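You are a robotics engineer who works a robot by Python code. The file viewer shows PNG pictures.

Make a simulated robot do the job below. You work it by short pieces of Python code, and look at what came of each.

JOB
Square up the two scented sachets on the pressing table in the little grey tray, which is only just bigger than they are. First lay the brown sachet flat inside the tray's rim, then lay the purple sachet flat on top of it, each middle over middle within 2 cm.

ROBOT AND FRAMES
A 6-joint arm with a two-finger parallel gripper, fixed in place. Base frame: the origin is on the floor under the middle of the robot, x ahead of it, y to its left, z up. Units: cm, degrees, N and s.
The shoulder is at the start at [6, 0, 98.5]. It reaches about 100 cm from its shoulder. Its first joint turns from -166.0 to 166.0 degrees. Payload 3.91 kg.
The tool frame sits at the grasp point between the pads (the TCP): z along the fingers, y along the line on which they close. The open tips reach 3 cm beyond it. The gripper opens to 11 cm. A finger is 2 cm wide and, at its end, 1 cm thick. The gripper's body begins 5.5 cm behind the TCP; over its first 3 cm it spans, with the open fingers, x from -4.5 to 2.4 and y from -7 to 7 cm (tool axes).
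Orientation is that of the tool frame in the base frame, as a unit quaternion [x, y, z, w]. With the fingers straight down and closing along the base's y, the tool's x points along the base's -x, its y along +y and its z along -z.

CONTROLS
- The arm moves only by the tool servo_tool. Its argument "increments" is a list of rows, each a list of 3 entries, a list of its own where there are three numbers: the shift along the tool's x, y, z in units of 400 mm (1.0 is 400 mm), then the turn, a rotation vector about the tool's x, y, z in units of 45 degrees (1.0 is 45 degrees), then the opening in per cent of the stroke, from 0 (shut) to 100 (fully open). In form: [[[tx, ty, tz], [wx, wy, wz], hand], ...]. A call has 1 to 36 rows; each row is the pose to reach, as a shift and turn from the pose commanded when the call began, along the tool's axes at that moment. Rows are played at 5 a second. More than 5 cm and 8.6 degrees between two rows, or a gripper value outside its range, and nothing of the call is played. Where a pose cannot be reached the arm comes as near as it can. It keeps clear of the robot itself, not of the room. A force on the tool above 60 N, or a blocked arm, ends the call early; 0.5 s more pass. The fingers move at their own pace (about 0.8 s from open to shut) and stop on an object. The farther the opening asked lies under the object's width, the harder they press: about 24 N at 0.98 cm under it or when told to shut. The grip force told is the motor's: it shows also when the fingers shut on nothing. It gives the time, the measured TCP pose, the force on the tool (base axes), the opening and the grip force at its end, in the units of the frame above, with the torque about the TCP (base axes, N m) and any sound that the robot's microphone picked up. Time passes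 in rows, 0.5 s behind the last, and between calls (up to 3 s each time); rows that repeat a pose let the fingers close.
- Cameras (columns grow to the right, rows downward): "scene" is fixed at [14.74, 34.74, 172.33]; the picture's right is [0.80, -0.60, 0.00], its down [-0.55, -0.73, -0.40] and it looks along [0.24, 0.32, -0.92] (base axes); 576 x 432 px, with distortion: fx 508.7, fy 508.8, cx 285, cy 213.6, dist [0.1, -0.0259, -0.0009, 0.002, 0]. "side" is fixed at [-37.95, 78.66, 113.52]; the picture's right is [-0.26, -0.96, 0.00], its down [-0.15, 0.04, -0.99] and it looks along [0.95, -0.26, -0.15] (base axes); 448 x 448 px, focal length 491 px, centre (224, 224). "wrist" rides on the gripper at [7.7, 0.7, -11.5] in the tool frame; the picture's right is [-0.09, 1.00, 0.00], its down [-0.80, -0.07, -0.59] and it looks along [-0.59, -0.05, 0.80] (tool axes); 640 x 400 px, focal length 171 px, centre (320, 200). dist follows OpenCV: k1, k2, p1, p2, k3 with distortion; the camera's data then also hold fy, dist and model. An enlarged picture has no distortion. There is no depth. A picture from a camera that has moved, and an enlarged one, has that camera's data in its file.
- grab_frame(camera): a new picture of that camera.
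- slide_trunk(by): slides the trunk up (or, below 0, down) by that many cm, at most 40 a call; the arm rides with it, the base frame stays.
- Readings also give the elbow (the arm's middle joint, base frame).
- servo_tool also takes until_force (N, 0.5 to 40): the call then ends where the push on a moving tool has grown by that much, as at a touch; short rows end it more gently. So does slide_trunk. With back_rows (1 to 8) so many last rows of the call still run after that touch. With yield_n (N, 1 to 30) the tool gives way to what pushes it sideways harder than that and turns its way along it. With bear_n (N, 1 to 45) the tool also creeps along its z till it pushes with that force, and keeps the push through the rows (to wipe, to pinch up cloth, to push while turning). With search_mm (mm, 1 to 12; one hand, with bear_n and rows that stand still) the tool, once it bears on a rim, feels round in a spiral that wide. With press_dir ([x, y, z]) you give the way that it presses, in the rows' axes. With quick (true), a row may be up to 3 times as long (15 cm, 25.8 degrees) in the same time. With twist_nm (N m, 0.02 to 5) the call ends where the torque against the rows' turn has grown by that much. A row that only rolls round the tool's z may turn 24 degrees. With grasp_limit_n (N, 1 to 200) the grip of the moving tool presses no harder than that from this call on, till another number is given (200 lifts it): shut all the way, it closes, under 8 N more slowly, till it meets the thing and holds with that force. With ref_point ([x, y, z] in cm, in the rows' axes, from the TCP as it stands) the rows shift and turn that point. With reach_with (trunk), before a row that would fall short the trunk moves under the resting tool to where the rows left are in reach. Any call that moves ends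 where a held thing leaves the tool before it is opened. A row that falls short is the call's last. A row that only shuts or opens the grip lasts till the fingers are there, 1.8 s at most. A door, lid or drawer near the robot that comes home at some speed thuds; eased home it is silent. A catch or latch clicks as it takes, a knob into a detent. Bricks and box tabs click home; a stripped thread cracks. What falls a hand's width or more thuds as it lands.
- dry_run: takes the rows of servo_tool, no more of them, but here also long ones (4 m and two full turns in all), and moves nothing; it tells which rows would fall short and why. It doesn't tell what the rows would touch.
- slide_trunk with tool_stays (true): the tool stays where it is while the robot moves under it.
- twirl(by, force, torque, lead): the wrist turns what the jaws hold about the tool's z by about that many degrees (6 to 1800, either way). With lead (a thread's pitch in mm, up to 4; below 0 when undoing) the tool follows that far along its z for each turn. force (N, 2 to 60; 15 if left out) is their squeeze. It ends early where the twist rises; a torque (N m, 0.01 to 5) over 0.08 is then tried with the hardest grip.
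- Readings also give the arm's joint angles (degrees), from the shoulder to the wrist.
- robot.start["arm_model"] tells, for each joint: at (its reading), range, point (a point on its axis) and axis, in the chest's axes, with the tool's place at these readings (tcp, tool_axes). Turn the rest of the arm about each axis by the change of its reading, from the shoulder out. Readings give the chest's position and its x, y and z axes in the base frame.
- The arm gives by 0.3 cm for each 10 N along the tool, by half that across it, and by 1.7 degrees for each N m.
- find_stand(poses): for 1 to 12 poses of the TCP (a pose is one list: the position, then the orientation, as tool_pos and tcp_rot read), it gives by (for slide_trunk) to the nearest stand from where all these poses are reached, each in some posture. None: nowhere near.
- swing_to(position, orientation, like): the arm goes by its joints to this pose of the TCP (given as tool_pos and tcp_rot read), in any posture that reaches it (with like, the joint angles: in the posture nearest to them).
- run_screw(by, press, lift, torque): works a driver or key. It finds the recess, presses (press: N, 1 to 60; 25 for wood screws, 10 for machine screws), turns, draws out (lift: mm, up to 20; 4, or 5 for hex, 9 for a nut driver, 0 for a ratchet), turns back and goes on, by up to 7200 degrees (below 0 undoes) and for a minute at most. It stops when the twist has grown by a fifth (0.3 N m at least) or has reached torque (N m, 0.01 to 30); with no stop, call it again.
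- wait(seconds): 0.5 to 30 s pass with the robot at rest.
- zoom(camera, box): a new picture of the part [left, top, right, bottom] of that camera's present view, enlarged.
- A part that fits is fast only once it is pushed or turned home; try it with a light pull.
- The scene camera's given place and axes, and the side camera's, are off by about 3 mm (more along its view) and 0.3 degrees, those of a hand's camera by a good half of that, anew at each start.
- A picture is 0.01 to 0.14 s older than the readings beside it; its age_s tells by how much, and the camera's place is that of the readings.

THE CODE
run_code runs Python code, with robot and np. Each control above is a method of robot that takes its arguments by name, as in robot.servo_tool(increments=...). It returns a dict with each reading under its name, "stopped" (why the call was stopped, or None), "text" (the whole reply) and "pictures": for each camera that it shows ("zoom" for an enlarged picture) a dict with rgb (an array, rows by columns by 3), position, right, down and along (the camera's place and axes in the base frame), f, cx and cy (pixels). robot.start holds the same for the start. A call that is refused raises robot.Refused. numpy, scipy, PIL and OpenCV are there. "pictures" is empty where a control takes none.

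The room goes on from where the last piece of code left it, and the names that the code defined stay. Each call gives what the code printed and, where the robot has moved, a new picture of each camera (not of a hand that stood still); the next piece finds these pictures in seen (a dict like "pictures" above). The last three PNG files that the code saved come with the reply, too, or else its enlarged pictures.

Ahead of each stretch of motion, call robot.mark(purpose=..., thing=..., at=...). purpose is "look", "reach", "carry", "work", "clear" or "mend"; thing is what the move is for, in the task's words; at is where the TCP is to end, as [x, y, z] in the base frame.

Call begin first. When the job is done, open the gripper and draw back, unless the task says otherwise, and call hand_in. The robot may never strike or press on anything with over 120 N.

Request:
begin()

```text
The code runs in /workdir/runs/start0.
clock: 0.0
tool_pos: [30.62, 31.48, 108.02]
tcp_rot: [0.0, 1.0, -0.002, 0.0]
ft_force: [0.1, 0.8, -0.1]
ft_torque: [0.01, 0.01, 0.01]
finger_gap: 10.97
grip_force: 0.1
joint angles: [-61.3, 13.7, 0.0, 89.2, 0.0, 77.1, 61.3]
elbow: [8.53, 4.15, 141.41]
trunk travel left (down, up): [-40.0, 14.0]
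chest position: [-0.04, 0.11, 98.51]
chest axes: [[1.0, -0.0002, -0.0001], [0.0002, 1.0, -0.0009], [0.0001, 0.0009, 1.0]]
at 0 s; pictures: scene, wrist, side
```

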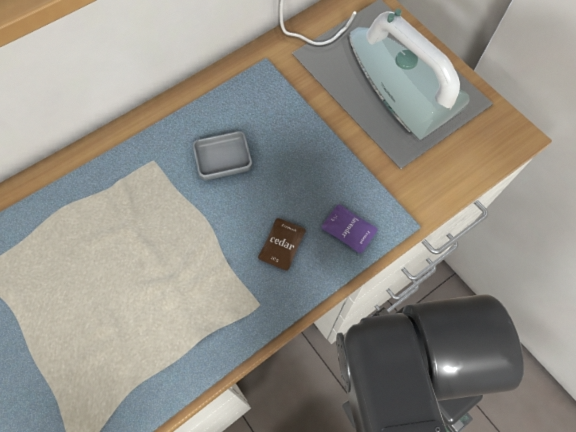

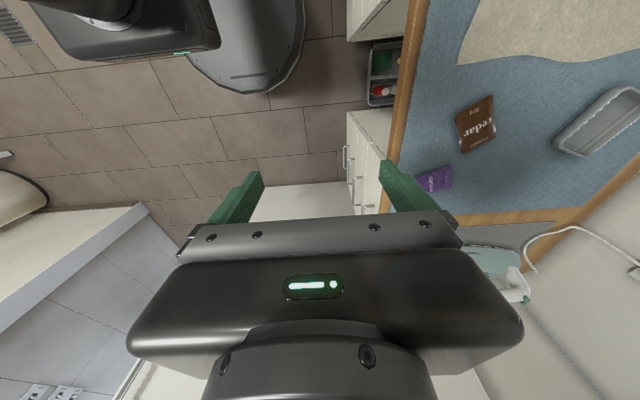

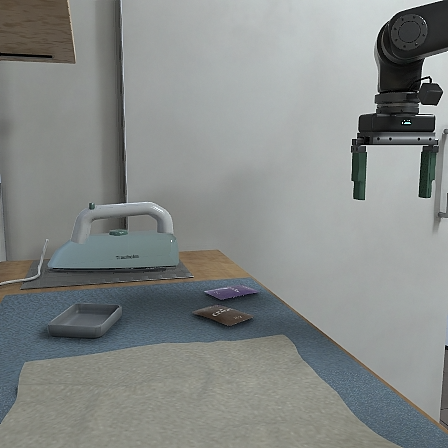

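```python
from PIL import Image
import cv2, json
print(robot.start.keys())
for k,v in robot.start['pictures'].items():
    print(k,{a:b for a,b in v.items() if a!='rgb'})
print(robot.start['arm_model'])
Z={}
for n,c,b in [('s_tray','scene',[175,115,271,195]),('s_br','scene',[240,205,336,285]),('s_pu','scene',[305,190,401,270])]:
    r=robot.zoom(camera=c,box=b); Z[n]=r['pictures']['zoom']
    print(n,Z[n]['rgb'].shape,{a:b for a,b in Z[n].items() if a!='rgb'})
    Image.fromarray(Z[n]['rgb']).save(n+'.png')
```

```text
dict_keys(['stopped', 'text', 'clock', 'tool_pos', 'tcp_rot', 'ft_force', 'ft_torque', 'finger_gap', 'grip_force', 'joint angles', 'elbow', 'trunk travel left (down, up)', 'chest position', 'chest axes', 'pictures', 'arm_model'])
scene {'position': array([ 14.74,  34.74, 172.33]), 'right': array([ 0.8006, -0.5992,  0.    ]), 'down': array([-0.5498, -0.7347, -0.3975]), 'along': array([ 0.2381,  0.3182, -0.9176]), 'f': 508.7, 'cx': 285.0, 'cy': 213.6, 'fy': 508.8, 'dist': array([ 0.1   , -0.0259, -0.0009,  0.002 ,  0.    ]), 'model': 'radial', 'age_s': 0.107}
wrist {'position': array([ 22.94,  32.04, 119.45]), 'right': array([ 8.860e-02,  9.961e-01, -6.000e-04]), 'down': array([ 0.8   , -0.0708,  0.5958]), 'along': array([ 0.5934, -0.0533, -0.8031]), 'f': 170.8, 'cx': 320.0, 'cy': 200.0, 'age_s': 0.099}
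side {'position': array([-37.95,  78.66, 113.52]), 'right': array([-0.264 , -0.9645,  0.    ]), 'down': array([-0.1483,  0.0406, -0.9881]), 'along': array([ 0.953 , -0.2609, -0.1538]), 'f': 490.8, 'cx': 224.0, 'cy': 224.0, 'age_s': 0.123}
{'at': [-61.32, 13.72, 0.0, 89.2, -0.01, 77.07, 61.33], 'range': [[-164.0, 164.0], [-84.0, 118.0], [0.0, 0.0], [2.0, 152.0], [-164.0, 164.0], [-115.0, 115.0], [-172.0, 172.0]], 'point': [[6.0, -0.07, -17.99], [5.99, -0.09, 0.01], [7.46, 2.59, 12.55], [8.56, 4.56, 42.98], [13.41, 13.44, 35.53], [30.57, 31.25, 30.07], [30.57, 31.25, 23.07]], 'axis': [[0.0001, 0.0009, -1.0], [-0.8773, 0.48, 0.0004], [0.0, 0.0, 0.0], [-0.8773, 0.48, 0.0004], [0.4678, 0.8552, -0.2229], [-0.8773, 0.48, 0.0003], [0.0002, 0.0009, -1.0]], 'slides': [False, False, False, False, False, False, False], 'tcp': [30.58, 31.27, 9.57], 'tool_axes': [[-1.0, 0.0003, -0.0002], [0.0003, 1.0, 0.0009], [0.0002, 0.0009, -1.0]]}
s_tray (435, 576, 3) {'position': array([ 14.74,  34.74, 172.33]), 'right': array([ 0.8006, -0.5992,  0.    ]), 'down': array([-0.5498, -0.7347, -0.3975]), 'along': array([ 0.2381,  0.3182, -0.9176]), 'f': 2777.1, 'cx': 625.3, 'cy': 536.0, 'age_s': 0.107}
s_br (435, 576, 3) {'position': array([ 14.74,  34.74, 172.33]), 'right': array([ 0.8006, -0.5992,  0.    ]), 'down': array([-0.5498, -0.7347, -0.3975]), 'along': array([ 0.2381,  0.3182, -0.9176]), 'f': 2774.3, 'cx': 271.7, 'cy': 46.6, 'age_s': 0.107}
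s_pu (435, 576, 3) {'position': array([ 14.74,  34.74, 172.33]), 'right': array([ 0.8006, -0.5992,  0.    ]), 'down': array([-0.5498, -0.7347, -0.3975]), 'along': array([ 0.2381,  0.3182, -0.9176]), 'f': 2771.6, 'cx': -80.5, 'cy': 128.2, 'age_s': 0.107}
at 0 s; pictures: s_tray.png, s_br.png, s_pu.png
```

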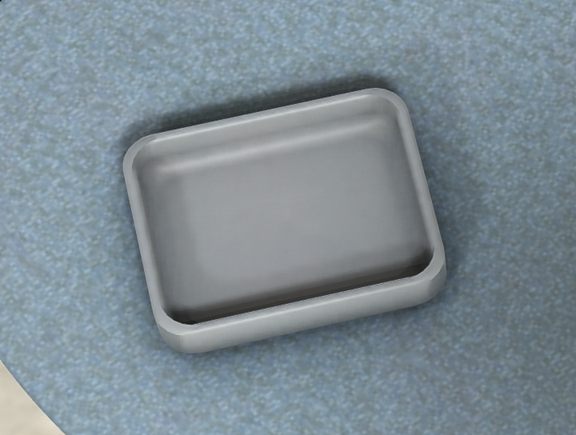

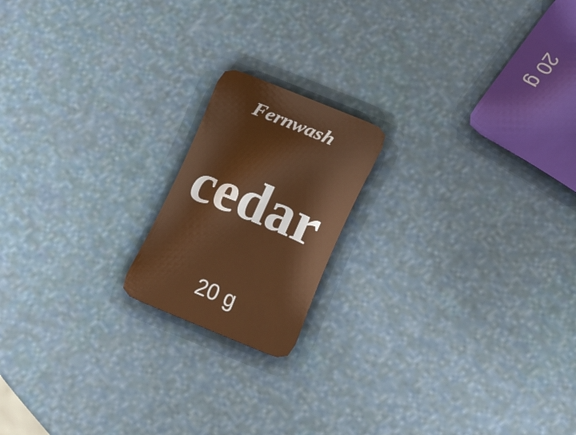

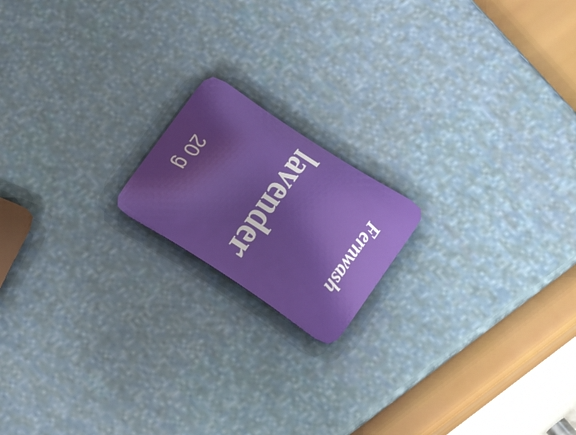

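```python
for n,c,b in [('d_tray','side',[40,275,130,365]),('d_sa','side',[185,265,265,345]),('w_all','wrist',[400,60,640,210])]:
    r=robot.zoom(camera=c,box=b); Z[n]=r['pictures']['zoom']
    print(n,Z[n]['rgb'].shape,{a:b for a,b in Z[n].items() if a!='rgb'})
    Image.fromarray(Z[n]['rgb']).resize((Z[n]['rgb'].shape[1]*2,Z[n]['rgb'].shape[0]*2),Image.BICUBIC).save(n+'.png')
```

```text
d_tray (448, 448, 3) {'position': array([-37.95,  78.66, 113.52]), 'right': array([-0.264 , -0.9645,  0.    ]), 'down': array([-0.1483,  0.0406, -0.9881]), 'along': array([ 0.953 , -0.2609, -0.1538]), 'f': 2443.2, 'cx': 915.9, 'cy': -253.9, 'age_s': 0.123}
d_sa (448, 448, 3) {'position': array([-37.95,  78.66, 113.52]), 'right': array([-0.264 , -0.9645,  0.    ]), 'down': array([-0.1483,  0.0406, -0.9881]), 'along': array([ 0.953 , -0.2609, -0.1538]), 'f': 2748.6, 'cx': 218.4, 'cy': -229.6, 'age_s': 0.123}
w_all (400, 640, 3) {'position': array([ 22.94,  32.04, 119.45]), 'right': array([ 8.860e-02,  9.961e-01, -6.000e-04]), 'down': array([ 0.8   , -0.0708,  0.5958]), 'along': array([ 0.5934, -0.0533, -0.8031]), 'f': 455.4, 'cx': -213.3, 'cy': 373.3, 'age_s': 0.099}
at 0 s; pictures: d_tray.png, d_sa.png, w_all.png
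```

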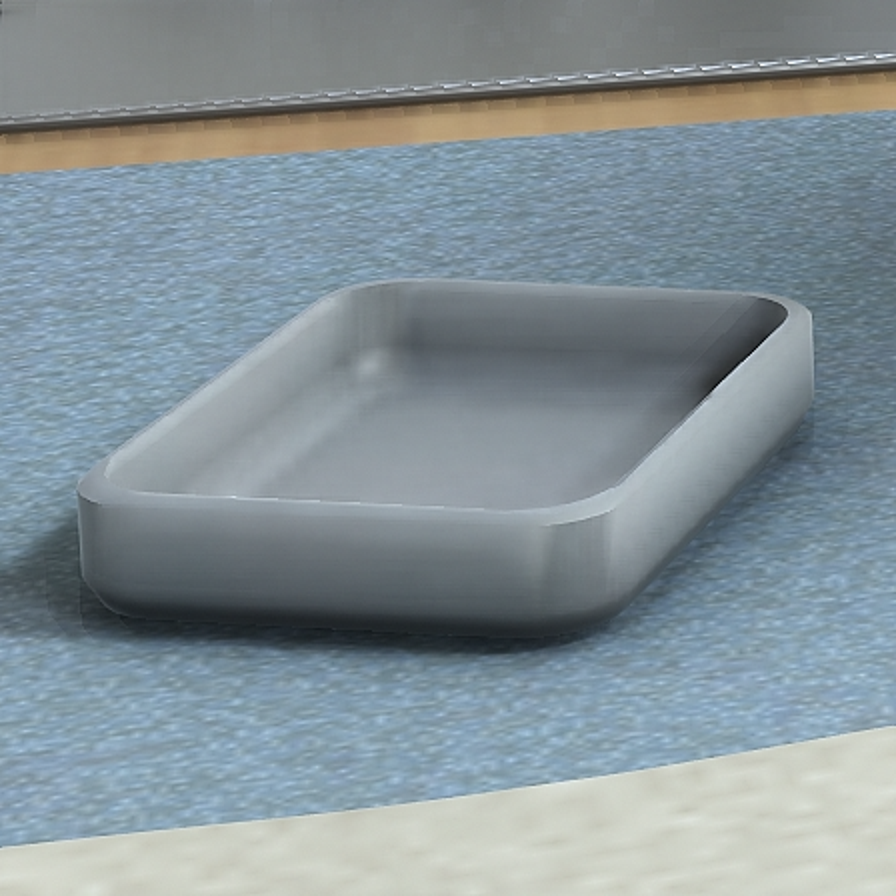

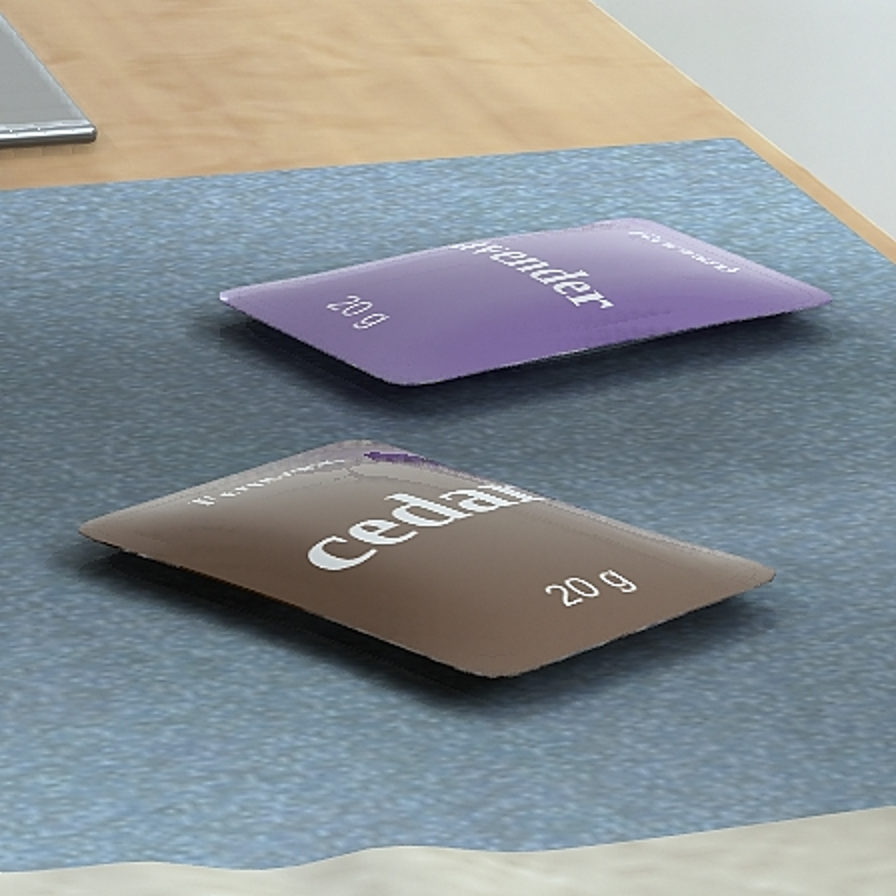

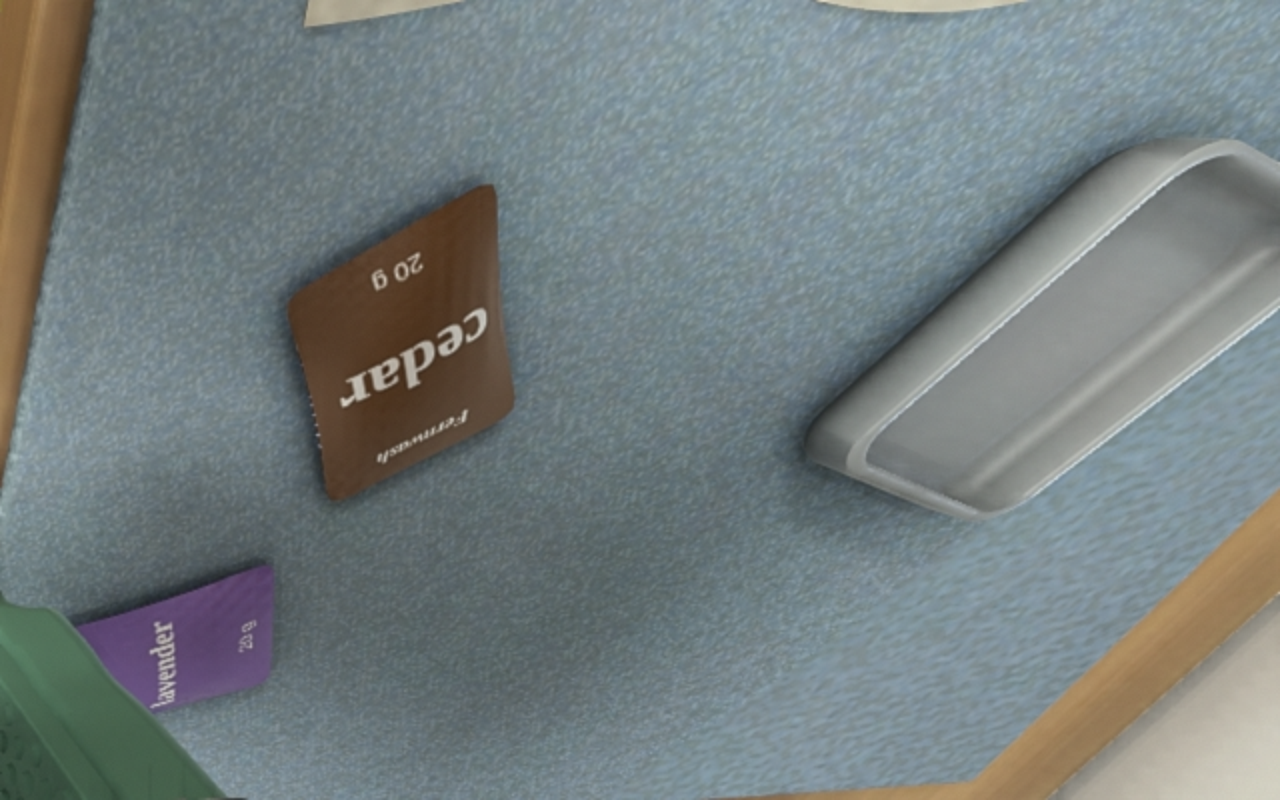

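```python
def ray(c,u,v):
    d=c['along']+c['right']*(u-c['cx'])/c['f']+c['down']*(v-c['cy'])/c.get('fy',c['f'])
    return np.array(c['position'],float),d/np.linalg.norm(d)
def tri(rs):
    A=np.zeros((3,3));b=np.zeros(3)
    for o,d in rs:
        M=np.eye(3)-np.outer(d,d);A+=M;b+=M@o
    p=np.linalg.solve(A,b)
    return p,[round(float(np.linalg.norm(np.cross(p-o,d))),2) for o,d in rs]
def atz(c,u,v,z):
    o,d=ray(c,u,v);return o+d*(z-o[2])/d[2]
def proj(c,p):
    q=np.array(p)-c['position'];z=q@c['along']
    return np.array([c['cx']+c['f']*(q@c['right'])/z,c['cy']+c['f']*(q@c['down'])/z])
np.set_printoptions(precision=2,suppress=True)
br=[((225,70),(78,533),(515,412)),((387,128),(355,438),(333,502)),((287,359),(778,574),(288,298)),((122,293),(500,680),(494,183))]
for a,b,c in br:
    r1=ray(Z['s_br'],*a);r2=ray(Z['d_sa'],b[0]/2,b[1]/2);r3=ray(Z['w_all'],c[0]/2,c[1]/2)
    print(tri([r1,r2]),tri([r1,r2,r3]),tri([r1,r3]))
pu=[((423,212),(625,217)),((330,346),(835,298)),((115,205),(400,388)),((210,75),(218,295))]
for a,b in pu:
    r1=ray(Z['s_pu'],*a);r2=ray(Z['d_sa'],b[0]/2,b[1]/2)
    print(tri([r1,r2]))
# tray outer rim corners
tr=[((130,145),(85,490)),((398,93),(365,282)),((442,268),(800,302)),((170,331),(585,520))]
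for a,b in tr:
    print(tri([ray(Z['s_tray'],*a),ray(Z['d_tray'],b[0]/2,b[1]/2)]))
```

```text
(array([34.83, 64.09, 87.97]), [0.15, 0.15]) (array([35.13, 63.94, 87.57]), [0.45, 0.22, 0.48]) (array([35.57, 64.93, 85.91]), [0.19, 0.19])
(array([37.85, 59.28, 87.97]), [0.13, 0.13]) (array([38.07, 59.08, 87.57]), [0.43, 0.26, 0.54]) (array([38.71, 60.07, 85.57]), [0.14, 0.14])
(array([30.57, 55.08, 87.93]), [0.03, 0.03]) (array([30.79, 54.84, 87.56]), [0.37, 0.28, 0.51]) (array([31.16, 55.69, 85.46]), [0.11, 0.11])
(array([27.64, 59.92, 87.97]), [0.07, 0.07]) (array([27.95, 59.74, 87.58]), [0.42, 0.22, 0.47]) (array([28.17, 60.65, 85.79]), [0.16, 0.16])
(array([48.08, 51.77, 87.91]), [0.04, 0.04])
(array([42.61, 50.  , 87.96]), [0.01, 0.01])
(array([40.11, 57.92, 87.91]), [0.05, 0.05])
(array([45.51, 59.59, 87.98]), [0.13, 0.13])
(array([31.28, 85.19, 89.5 ]), [0.31, 0.31])
(array([39.95, 81.54, 89.41]), [0.2, 0.2])
(array([37.16, 74.97, 89.39]), [0.19, 0.19])
(array([28.45, 78.44, 89.37]), [0.23, 0.23])
at 0 s; pictures: none, as the robot has not moved
```

```python
def ortho(c,cx,cy,z,yaw=0,half=8,ppc=50):
    n=int(2*half*ppc)
    a=(np.arange(n)-n/2+0.5)/ppc
    U,V=np.meshgrid(a,-a)
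    t=np.radians(yaw)
    P=np.stack([cx+U*np.cos(t)-V*np.sin(t),cy+U*np.sin(t)+V*np.cos(t),np.full_like(U,z)],-1)-c['position']
    zz=P@c['along']
    mx=c['cx']+c['f']*(P@c['right'])/zz-0.5; my=c['cy']+c['f']*(P@c['down'])/zz-0.5
    im=cv2.remap(c['rgb'],mx.astype('f4'),my.astype('f4'),cv2.INTER_CUBIC)
    return im
def grid(im,half=8,ppc=50):
    im=im.copy();n=im.shape[0]
    for i in range(-int(half),int(half)+1):
        k=int(n/2+i*ppc)
        for j in range(-int(half),int(half)+1):
            l=int(n/2+j*ppc)
            cv2.drawMarker(im,(k,l),(255,255,0) if (i or j) else (255,0,0),cv2.MARKER_CROSS,7,1)
    return im
Image.fromarray(grid(ortho(Z['s_tray'],34.2,80.0,89.42,-22.5))).save('o_tray.png')
Image.fromarray(grid(ortho(Z['s_br'],32.72,59.6,87.96,30))).save('o_br.png')
r=robot.zoom(camera='side',box=[335,110,447,222]); Z['d_gr']=r['pictures']['zoom']
Image.fromarray(Z['d_gr']['rgb']).resize((896,896),Image.BICUBIC).save('d_gr.png')
```

```text
at 0 s; pictures: o_tray.png, o_br.png, d_gr.png
```

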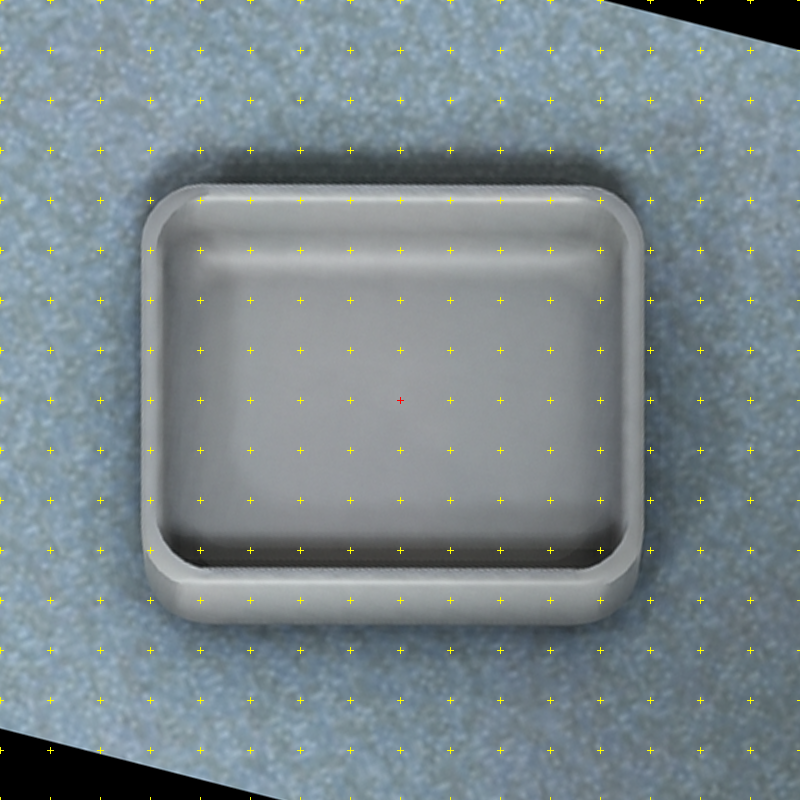

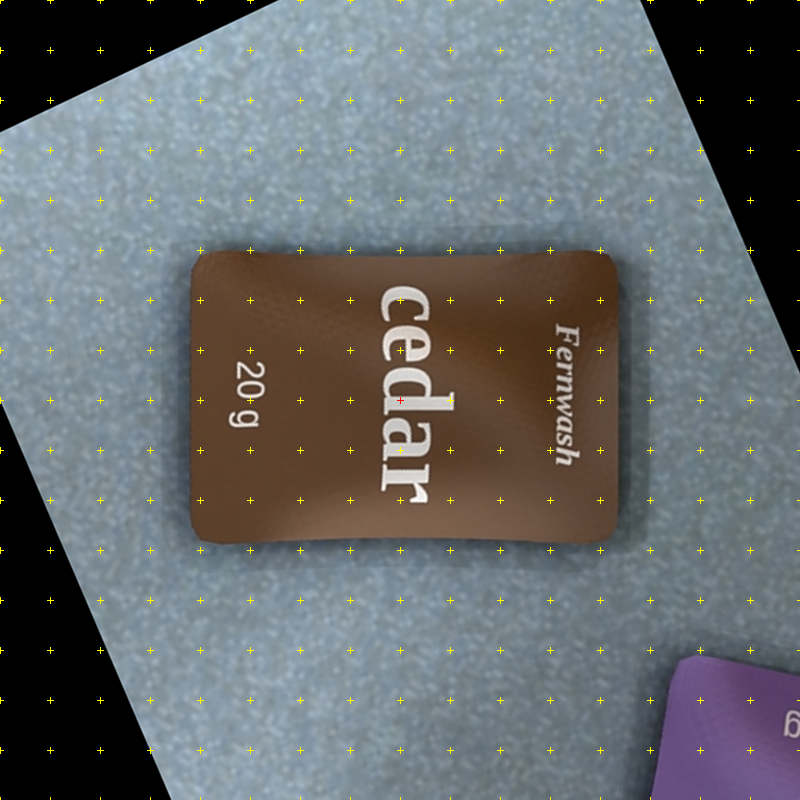

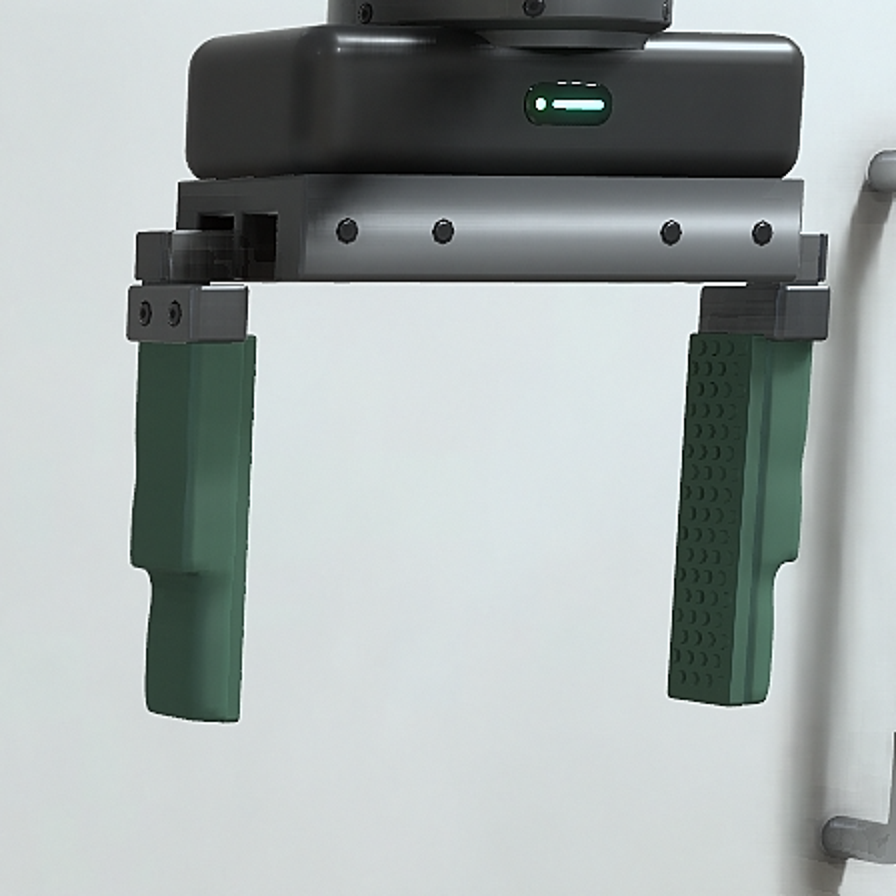

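```python
from scipy.spatial.transform import Rotation as Rot, Slerp
R0=Rot.from_matrix(np.diag([-1.,1,-1]))
def ori(psi,lean):
    return Rot.from_euler('z',psi,degrees=True)*Rot.from_euler('y',-lean,degrees=True)*R0
print(ori(67.5,28).as_matrix())
cmd=[np.array(robot.start['tool_pos'],float),Rot.from_quat(robot.start['tcp_rot'])]
def row(p,R,g,base=None):
    b=base or cmd
    return [list(map(float,b[1].inv().apply(np.array(p)-b[0])/40)),list(map(float,(b[1].inv()*R).as_rotvec(degrees=True)/45)),float(g)]
def Gpt(lean,h):
    t=np.radians(lean);return np.array([1-h/np.sin(t)/2,0,3-h/np.cos(t)/2])
def tcp_for(P,psi,lean,h=0.5):
    R=ori(psi,lean);return np.array(P)-R.apply(Gpt(lean,h)),R
for lean in (0.1,15,20,25,28):
    p,R=tcp_for([34.1,80.3,93],67.5,max(lean,20)); R=ori(67.5,lean)
    print(lean,robot.dry_run(increments=[row(p,R,100)])['text'])
L=26
seq=[([32.8,59.65,93],120),([32.8,59.65,87.9],120),([34.1,80.3,94],67.5),([34.1,80.3,89.9],67.5),([44.08,54.82,93],18.2),([44.08,54.82,87.9],18.2),([34.1,80.3,94],67.5)]
print(robot.dry_run(increments=[row(*tcp_for(P,ps,L),100) for P,ps in seq])['text'])
```

```text
[[-0.34 -0.92  0.18]
 [-0.82  0.38  0.43]
 [-0.47  0.   -0.88]]
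0.1 would fall short: row 1 (row 1: joint 3 at its end (1 is at the shoulder); short by 8.0 cm and 11.0 degrees; no clear posture reaches the last pose from here; with reach_with the robot looks for a place from which the rows are in reach)
15 would fall short: row 1 (row 1: joint 3 at its end (1 is at the shoulder); short by 2.1 cm and 3.0 degrees; no clear posture reaches the last pose from here; it does with the tool turned by [28.0, -11.0, 0.0] degrees about the base axes; with reach_with the robot looks for a place from which the rows are in reach)
20 every row is in reach
25 every row is in reach
28 every row is in reach
every row is in reach
at 0 s; pictures: scene, wrist, side
```

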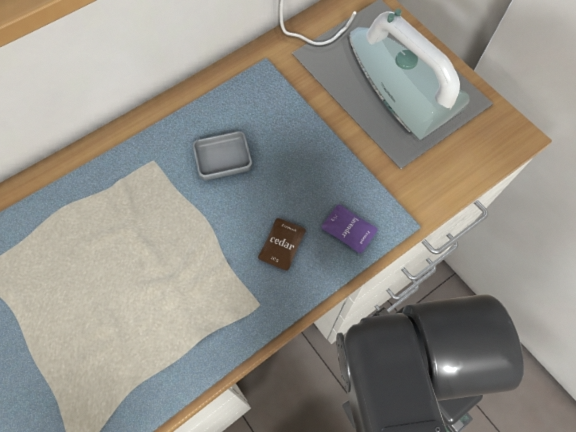

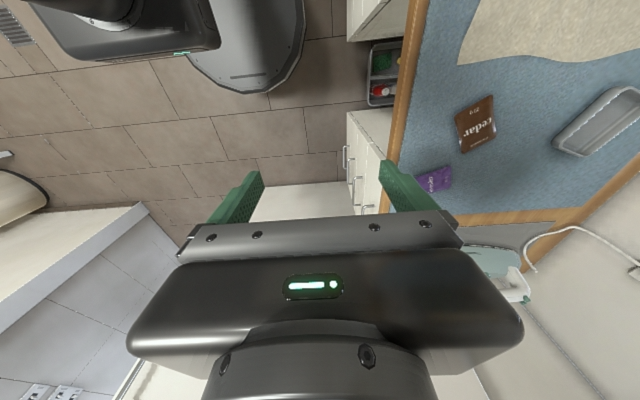

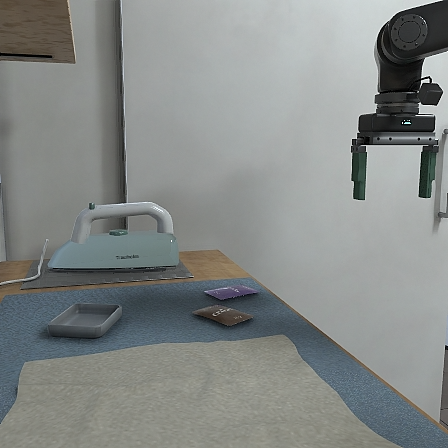

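```python
r=robot.zoom(camera='wrist',box=[220,130,420,255]); Z['w_f']=r['pictures']['zoom']
Image.fromarray(Z['w_f']['rgb']).resize((1280,800),Image.BICUBIC).save('w_f.png')
r=robot.zoom(camera='scene',box=[345,175,453,256]); Z['s_mc']=r['pictures']['zoom']
Image.fromarray(Z['s_mc']['rgb']).save('s_mc.png')
tp=np.array(robot.start['tool_pos']);Rs=Rot.from_quat(robot.start['tcp_rot'])
for x in(-1,1):
  for y in (-5.485,5.485):
    P=tp+Rs.apply([x,y,3]);print(x,y,2*proj(Z['d_gr'],P),2*proj(Z['w_f'],P))
```

```text
-1 -5.485 [677.88 715.12] [302.98 370.31]
-1 5.485 [205.55 732.41] [1015.8   314.53]
1 -5.485 [741.55 725.06] [265.54 254.22]
1 5.485 [259.84 743.14] [1032.29  189.94]
at 0 s; pictures: w_f.png, s_mc.png
```

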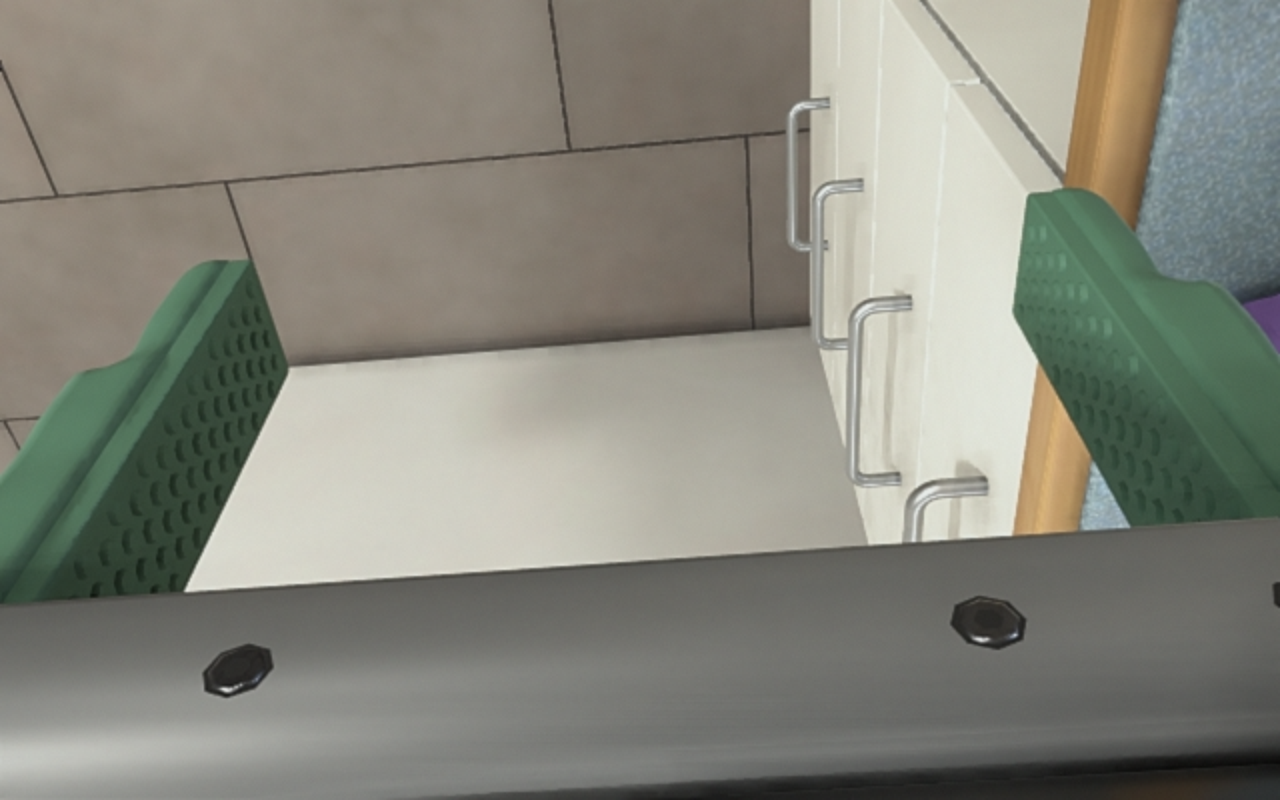

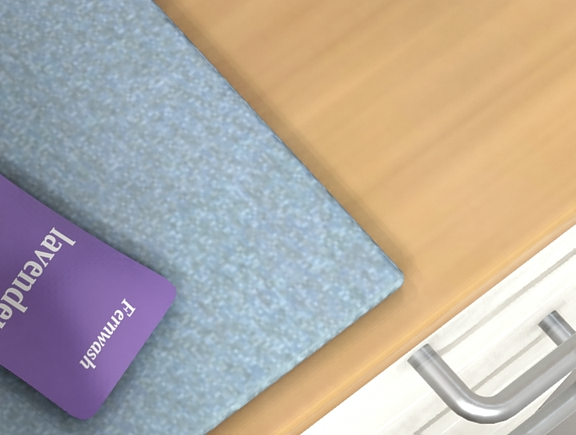

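```python
from scipy.optimize import least_squares
def adj(c,e):
    # e: shift (cam axes, cm), rotation (cam axes, deg)
    M=np.stack([c['right'],c['down'],c['along']],1)
    M2=M@Rot.from_rotvec(e[3:],degrees=True).as_matrix()
    d=dict(c);d['position']=c['position']+M@e[:3];d['right'],d['down'],d['along']=M2.T
    return d
CI={'s':0,'d':1,'w':2}
obs=[]
for i,(a,b,c) in enumerate(br):
    obs+=[('br%d'%i,'s_br',a,2.5),('br%d'%i,'d_sa',np.array(b)/2,3),('br%d'%i,'w_all',np.array(c)/2,1.2)]
for i,(a,b) in enumerate(pu):
    obs+=[('pu%d'%i,'s_pu',a,2.5),('pu%d'%i,'d_sa',np.array(b)/2,3)]
obs+=[('pu2','w_all',(136,282.5),1.2)]
for i,(a,b) in enumerate(tr):
    obs+=[('tr%d'%i,'s_tray',a,4),('tr%d'%i,'d_tray',np.array(b)/2,6)]
obs+=[('mat','s_mc',(404,282),2),('mat','d_sa',(737/2,139/2),2)]
fix=[]
for (x,y),uv in {(-1,-5.485):(289,369),(-1,5.485):(1014,313),(1,-5.485):(248,261),(1,5.485):(1028,194)}.items():
    fix.append((tp+Rs.apply([x,y,3]),'w_f',np.array(uv)/2,1.5))
for (x,y),uv in {(-1,-5.485):(668,697),(1,-5.485):(730,705),(1,5.485):(240,720)}.items():
    fix.append((tp+Rs.apply([x,y,3]),'d_gr',np.array(uv)/2,2.5))
def BA(obs,fix):
    names=sorted({o[0] for o in obs})
    P0=[tri([ray(Z[o[1]],*o[2]) for o in obs if o[0]==n])[0] for n in names]
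    sig=np.array([[.3,.3,.5,.3,.3,.3],[.3,.3,.5,.3,.3,.3],[.17,.17,.25,.17,.17,.17]])
    def f(x):
        E=x[:18].reshape(3,6);P=x[18:].reshape(-1,3);r=[(E/sig).ravel()]
        C={k:adj(Z[k],E[CI[k[0]]]) for k in {o[1] for o in obs+fix}}
        for n,k,uv,s in obs:r.append((proj(C[k],P[names.index(n)])-uv)/s)
        for p,k,uv,s in fix:r.append((proj(C[k],p)-uv)/s)
        return np.concatenate(r)
    s=least_squares(f,np.r_[np.zeros(18),np.ravel(P0)],loss='soft_l1')
    sd=np.sqrt(np.diag(np.linalg.inv(s.jac.T@s.jac)))
    return s.x[:18].reshape(3,6),dict(zip(names,s.x[18:].reshape(-1,3))),dict(zip(names,sd[18:].reshape(-1,3))),s
E,P,SD,s=BA(obs,fix)
print(E,s.cost)
for k in P:print(k,P[k],SD[k])
print(s.fun[-14:])
for n in('br','pu','tr'):print(n,np.mean([P[n+str(i)] for i in range(4)],0))
```

```text
[[ 0.16  0.11  0.81 -0.24  0.3  -0.25]
 [ 0.05  0.06 -0.1  -0.31  0.13 -0.12]
 [ 0.11 -0.07  0.23 -0.04  0.11  0.06]] 12.120239221230708
br0 [35.29 63.66 87.2 ] [0.15 0.19 0.21]
br1 [38.24 58.82 87.19] [0.17 0.17 0.2 ]
br2 [30.98 54.58 87.19] [0.13 0.14 0.19]
br3 [28.14 59.45 87.21] [0.13 0.16 0.18]
mat [55.04 47.12 86.51] [0.29 0.15 0.23]
pu0 [48.52 51.29 87.15] [0.25 0.16 0.23]
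pu1 [43.05 49.52 87.22] [0.21 0.14 0.21]
pu2 [40.54 57.47 87.15] [0.17 0.16 0.21]
pu3 [45.94 59.17 87.2 ] [0.23 0.19 0.23]
tr0 [31.67 84.85 88.66] [0.25 0.33 0.3 ]
tr1 [40.34 81.18 88.57] [0.26 0.32 0.31]
tr2 [37.57 74.59 88.59] [0.23 0.28 0.29]
tr3 [28.87 78.07 88.56] [0.22 0.28 0.28]
[ 0.06  1.37 -0.85  1.02  0.71 -1.83 -0.03 -1.38 -0.79 -0.49 -0.53 -0.09
  1.34  0.28]
br [33.16 59.13 87.2 ]
pu [44.51 54.36 87.18]
tr [34.61 79.67 88.6 ]
at 0 s; pictures: none, as the robot has not moved
```

```python
L=25
def path(way,g0,g1=None,vmax=4.0,wmax=7.8,nmin=3):
    # way: list of (p,R) after the commanded pose; corners are rounded, ends eased
    g1=g0 if g1 is None else g1
    W=[(cmd[0],cmd[1])]+list(way)
    d=[max(np.linalg.norm(b[0]-a[0])/vmax,np.degrees((a[1].inv()*b[1]).magnitude())/wmax,1e-3) for a,b in zip(W,W[1:])]
    T=np.r_[0,np.cumsum(d)];sl=Slerp(T,Rot.concatenate([w[1] for w in W]));PP=np.array([w[0] for w in W])
    n=max(nmin,int(np.ceil(T[-1]*1.3)))
    u=np.linspace(0,1,2001);v=np.clip(np.minimum(u,1-u)/0.22,0,1);S=np.cumsum(v);S=(S-S[0])/(S[-1]-S[0])
    out=[]
    for k in range(1,n+1):
        t=min(np.interp(k/n,u,S)*T[-1],T[-1])
        out.append((np.array([np.interp(t,T,PP[:,i]) for i in range(3)]),sl(t),g0+(g1-g0)*k/n))
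    return out
def play(poses,**kw):
    rows=[row(*q) for q in poses]
    r=robot.servo_tool(increments=rows,**kw)
    if r['stopped'] is None: cmd[0],cmd[1]=np.array(poses[-1][0]),poses[-1][1]
    else: cmd[0],cmd[1]=np.array(r['tool_pos']),Rot.from_quat(r['tcp_rot'])
    print(r['text']);print('cmd',cmd[0],'rot err',(cmd[1].inv()*Rot.from_quat(r['tcp_rot'])).as_rotvec(degrees=True))
    return r
p,R=tcp_for([33.16,59.13,91.7],120,L)
ps=path([(p,R)],100);print(len(ps),robot.dry_run(increments=[row(*q) for q in ps])['text'])
robot.mark(purpose='reach',thing='brown sachet',at=list(map(float,p)))
r=play(ps)
```

```text
21 every row is in reach
clock: 5.3
tool_pos: [33.35, 58.39, 94.45]
tcp_rot: [0.844, -0.49, -0.191, -0.108]
ft_force: [0.3, 0.7, 0.5]
ft_torque: [0.01, 0.01, 0.0]
finger_gap: 10.97
grip_force: 0.1
joint angles: [-63.5, 46.4, 0.0, 61.9, 24.6, 59.3, -66.6]
elbow: [18.29, 24.77, 131.64]
joints allow a turn about the tool's z of: [240.0, -100.0]
trunk travel left (down, up): [-40.0, 14.0]
chest position: [0.01, 0.12, 98.52]
chest axes: [[1.0, 0.0, -0.0005], [0.0, 1.0, -0.0019], [0.0005, 0.0019, 1.0]]
cmd [33.55 58.45 94.34] rot err [-0.16 -0.34  0.31]
at 5 s; pictures: scene, wrist, side
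```

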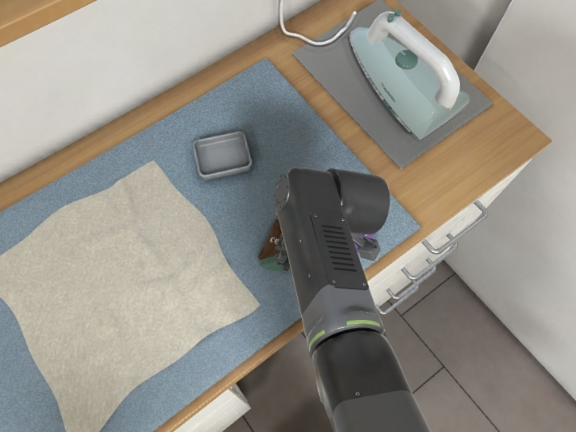

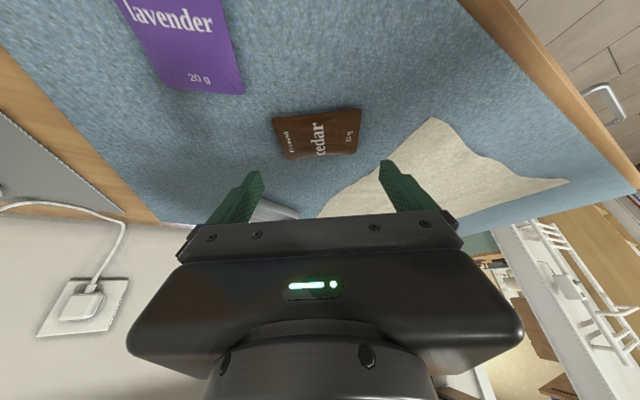

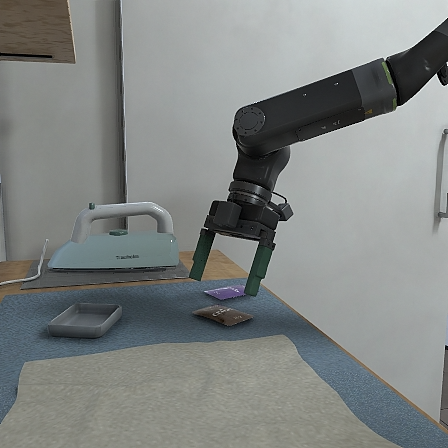

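```python
def zm(n,c,b,k=2):
    r=robot.zoom(camera=c,box=b); Z[n]=r['pictures']['zoom'];a=Z[n]['rgb']
    Image.fromarray(a).resize((a.shape[1]*k,a.shape[0]*k),Image.BICUBIC).save(n+'.png')
r1=r
zm('w_br1','wrist',[256,95,376,170])
zm('w_pu1','wrist',[110,0,270,100])
zm('d_h1','side',[180,245,270,335])
tp1=np.array(r1['tool_pos']);R1=Rot.from_quat(r1['tcp_rot'])
for i in range(4):print(i,2*proj(adj(Z['w_br1'],E[2]),P['br%d'%i]),2*proj(adj(Z['w_pu1'],E[2]),P['pu%d'%i]))
for x in(-1,1):
  for y in (-5.485,5.485):
    print(x,y,2*proj(adj(Z['d_h1'],E[1]),tp1+R1.apply([x,y,3])))
```

```text
0 [292.11 692.83] [-1035.82 -1480.13]
1 [ 96.9  245.39] [  515.56 -1083.74]
2 [1091.41  138.14] [1026.37  747.34]
3 [1033.94  623.23] [385.08 680.89]
-1 -5.485 [132.   340.09]
-1 5.485 [632.63 480.83]
1 -5.485 [214.82 369.73]
1 5.485 [714.52 510.87]
at 5 s; pictures: w_br1.png, w_pu1.png, d_h1.png
```

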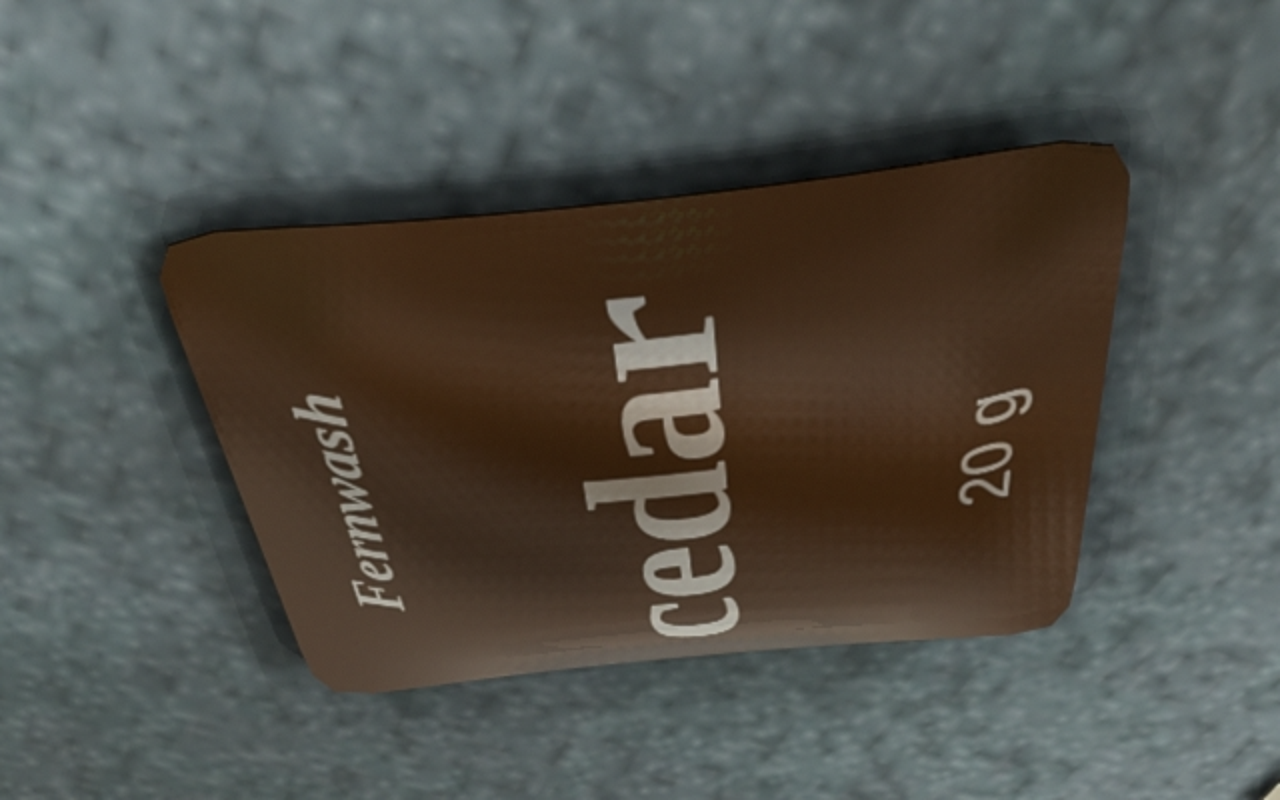

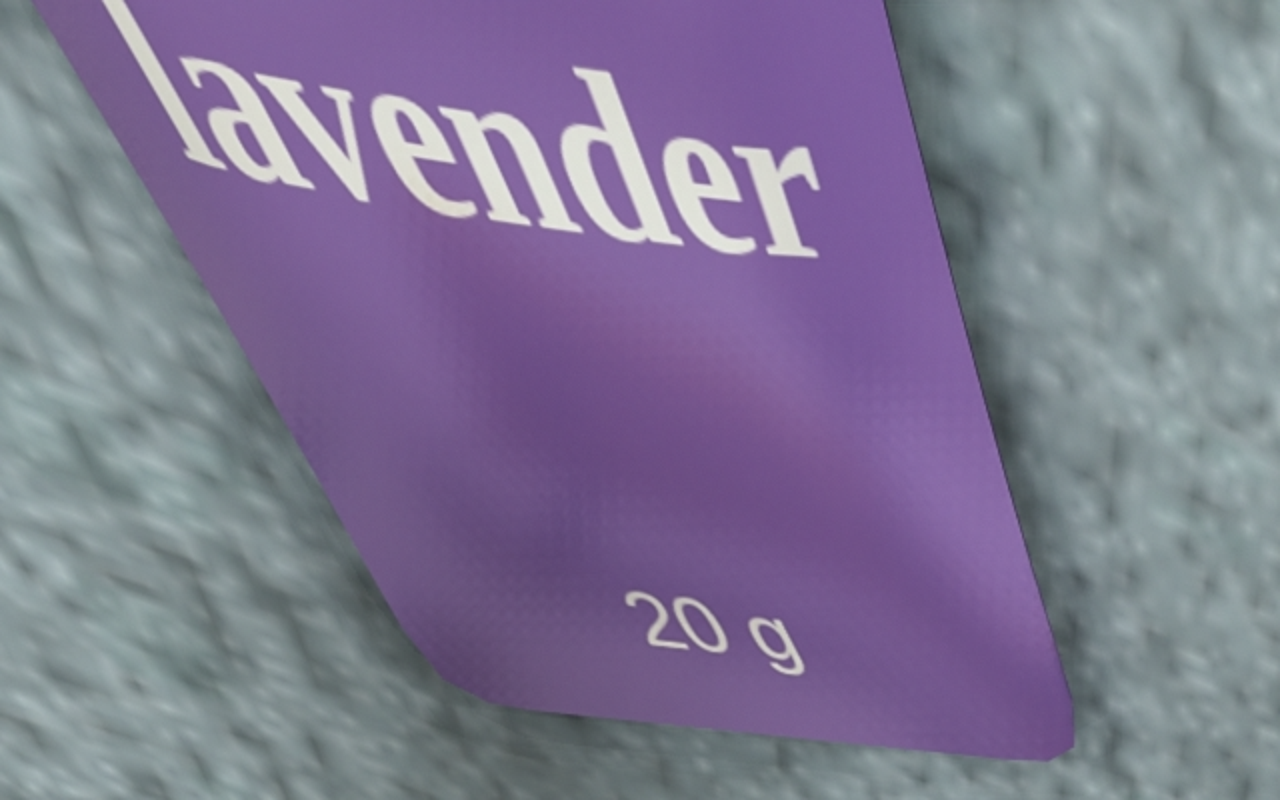

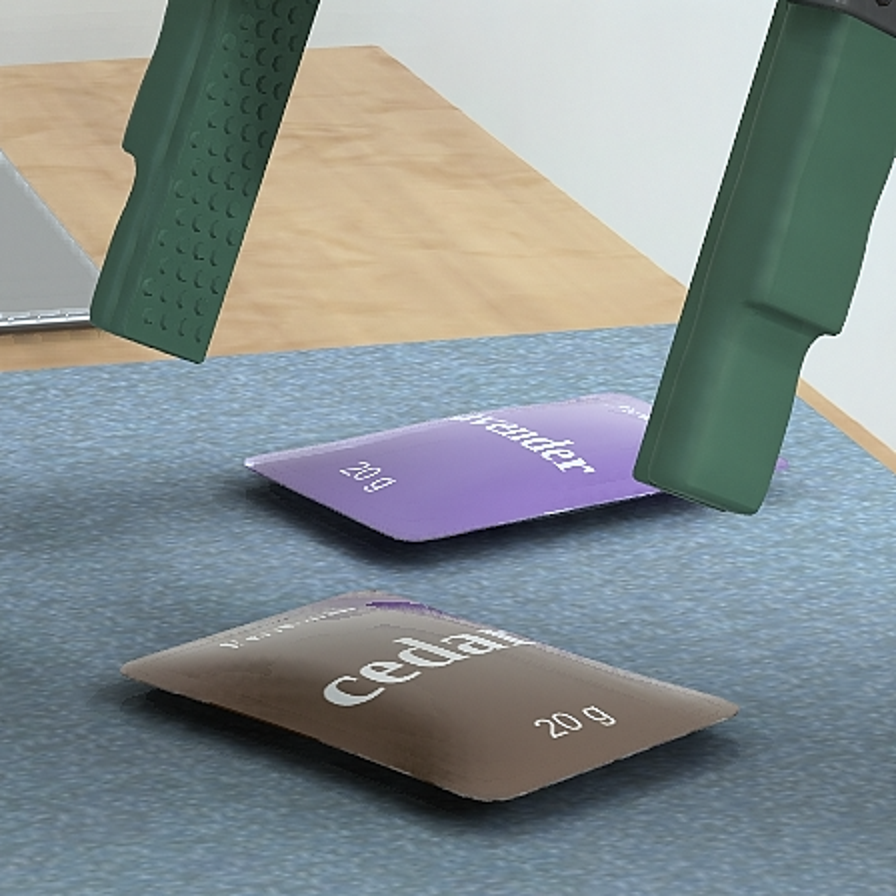

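```python
for i,uv in enumerate([(322,686),(166,246),(1116,146),(1058,624)]):obs.append(('br%d'%i,'w_br1',np.array(uv)/2,4))
obs+=[('pu2','w_pu1',(1073/2,748/2),5),('pu3','w_pu1',(447/2,684/2),5)]
fix+=[(tp1+R1.apply([1,-5.485,3]),'d_h1',(205/2,363/2),3),(tp1+R1.apply([-1,5.485,3]),'d_h1',(634/2,478/2),3)]
E,P,SD,s=BA(obs,fix)
print(E,s.cost)
for k in P:print(k,P[k],SD[k])
print(s.fun[18:].reshape(-1,2).T)
for n in('br','pu','tr'):print(n,np.mean([P[n+str(i)] for i in range(4)],0))
for z in (86.9,87.2,87.5):
    q=np.array([atz(adj(Z['w_br1'],E[2]),u/2,v/2,z) for u,v in [(322,686),(166,246),(1116,146),(1058,624)]])
    a=q[0]+q[1]-q[2]-q[3]
    print(z,q.mean(0),np.linalg.norm(a)/2,np.degrees(np.arctan2(a[1],a[0])),np.linalg.norm(q[0]-q[1]))
```

```text
[[ 0.15  0.15  1.37 -0.38  0.21 -0.24]
 [ 0.03  0.09  0.12 -0.38  0.22 -0.36]
 [ 0.1  -0.02  0.18  0.11  0.12 -0.28]] 18.770954778602157
br0 [35.04 63.54 87.17] [0.07 0.09 0.09]
br1 [37.9  58.69 87.2 ] [0.09 0.09 0.1 ]
br2 [30.78 54.52 87.17] [0.06 0.06 0.09]
br3 [27.93 59.35 87.2 ] [0.06 0.07 0.08]
mat [54.61 47.11 86.53] [0.19 0.1  0.15]
pu0 [48.14 51.25 87.16] [0.16 0.1  0.15]
pu1 [42.72 49.48 87.24] [0.13 0.09 0.14]
pu2 [40.25 57.38 87.14] [0.08 0.08 0.11]
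pu3 [45.57 59.07 87.19] [0.1  0.1  0.13]
tr0 [31.44 84.63 88.56] [0.21 0.18 0.21]
tr1 [40.05 80.97 88.46] [0.2  0.19 0.23]
tr2 [37.3  74.41 88.5 ] [0.18 0.16 0.22]
tr3 [28.66 77.88 88.48] [0.19 0.16 0.2 ]
[[ 0.33 -0.44 -0.37 -0.51  0.4   0.34  0.01  0.36  0.57  0.51  0.14 -0.17
  -0.1   0.63  0.01 -0.07  0.07  0.22 -0.09 -0.7  -0.05  0.07 -0.19 -0.06
   0.17 -0.01  0.02 -0.02  0.06 -0.07  0.4  -0.07 -2.11  0.33 -0.13 -0.51
  -0.19  0.62 -0.94  1.62  0.05 -0.87 -0.56  1.15  0.18 -1.55]
 [ 0.15 -0.19 -0.49  1.86  0.18  0.12 -0.13  0.62  0.72 -0.48  0.05 -0.64
  -0.49  0.2   0.06 -0.02 -0.09 -0.02  0.74 -0.27 -0.57  0.16 -0.11 -0.13
   0.1  -0.02  0.01 -0.05  0.03 -0.37  0.13  0.47  0.2  -0.08  0.23  0.2
  -0.05  0.64  1.75 -2.57 -0.52 -0.43  0.02 -0.02  0.04 -0.28]]
br [32.91 59.02 87.18]
pu [44.17 54.3  87.18]
tr [34.36 79.47 88.5 ]
86.9 [32.77 59.21 86.9 ] 8.317736479591398 30.26635386130608 5.659488324029999
87.2 [32.89 58.97 87.2 ] 8.145231514882925 30.266353861306065 5.542113863321818
87.5 [33.01 58.74 87.5 ] 7.972726550174437 30.26635386130602 5.424739402613635
at 5 s; pictures: none, as the robot has not moved
```

```python
def resync(r):
    cmd[0],cmd[1]=np.array(r['tool_pos']),Rot.from_quat(r['tcp_rot'])
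resync(r1)   # increments are relative, so planning from the measured pose cancels the small standing offset
p,R=tcp_for([32.9,59.0,87.18],120.2,L,h=0.47)
robot.mark(purpose='reach',thing='brown sachet',at=list(map(float,p)))
r=play(path([(p,R)],100,91,vmax=1.0),until_force=4)
r2=r;tp2=np.array(r['tool_pos']);R2=Rot.from_quat(r['tcp_rot'])
print([tp2+R2.apply([1,y,3]) for y in(-5,5)])
zm('w_br2','wrist',[240,125,400,225])
zm('d_h2','side',[180,270,260,350])
```

```text
clock: 8.0
tool_pos: [33.38, 58.34, 89.95]
tcp_rot: [0.848, -0.485, -0.187, -0.107]
ft_force: [0.7, 0.8, 3.0]
ft_torque: [-0.03, 0.12, 0.01]
finger_gap: 9.96
grip_force: 0.0
joint angles: [-63.6, 49.7, 0.0, 63.7, 25.4, 54.9, -69.5]
elbow: [19.27, 26.38, 129.95]
joints allow a turn about the tool's z of: [240.0, -100.0]
trunk travel left (down, up): [-40.0, 14.0]
chest position: [0.01, 0.12, 98.52]
chest axes: [[1.0, -0.0001, -0.0005], [0.0001, 1.0, -0.0019], [0.0005, 0.0019, 1.0]]
cmd [33.28 58.35 89.85] rot err [-0.11  0.13 -0.24]
[array([37.51, 61.18, 86.81]), array([28.89, 56.11, 86.81])]
at 8 s; pictures: scene, wrist, side, w_br2.png, d_h2.png
```

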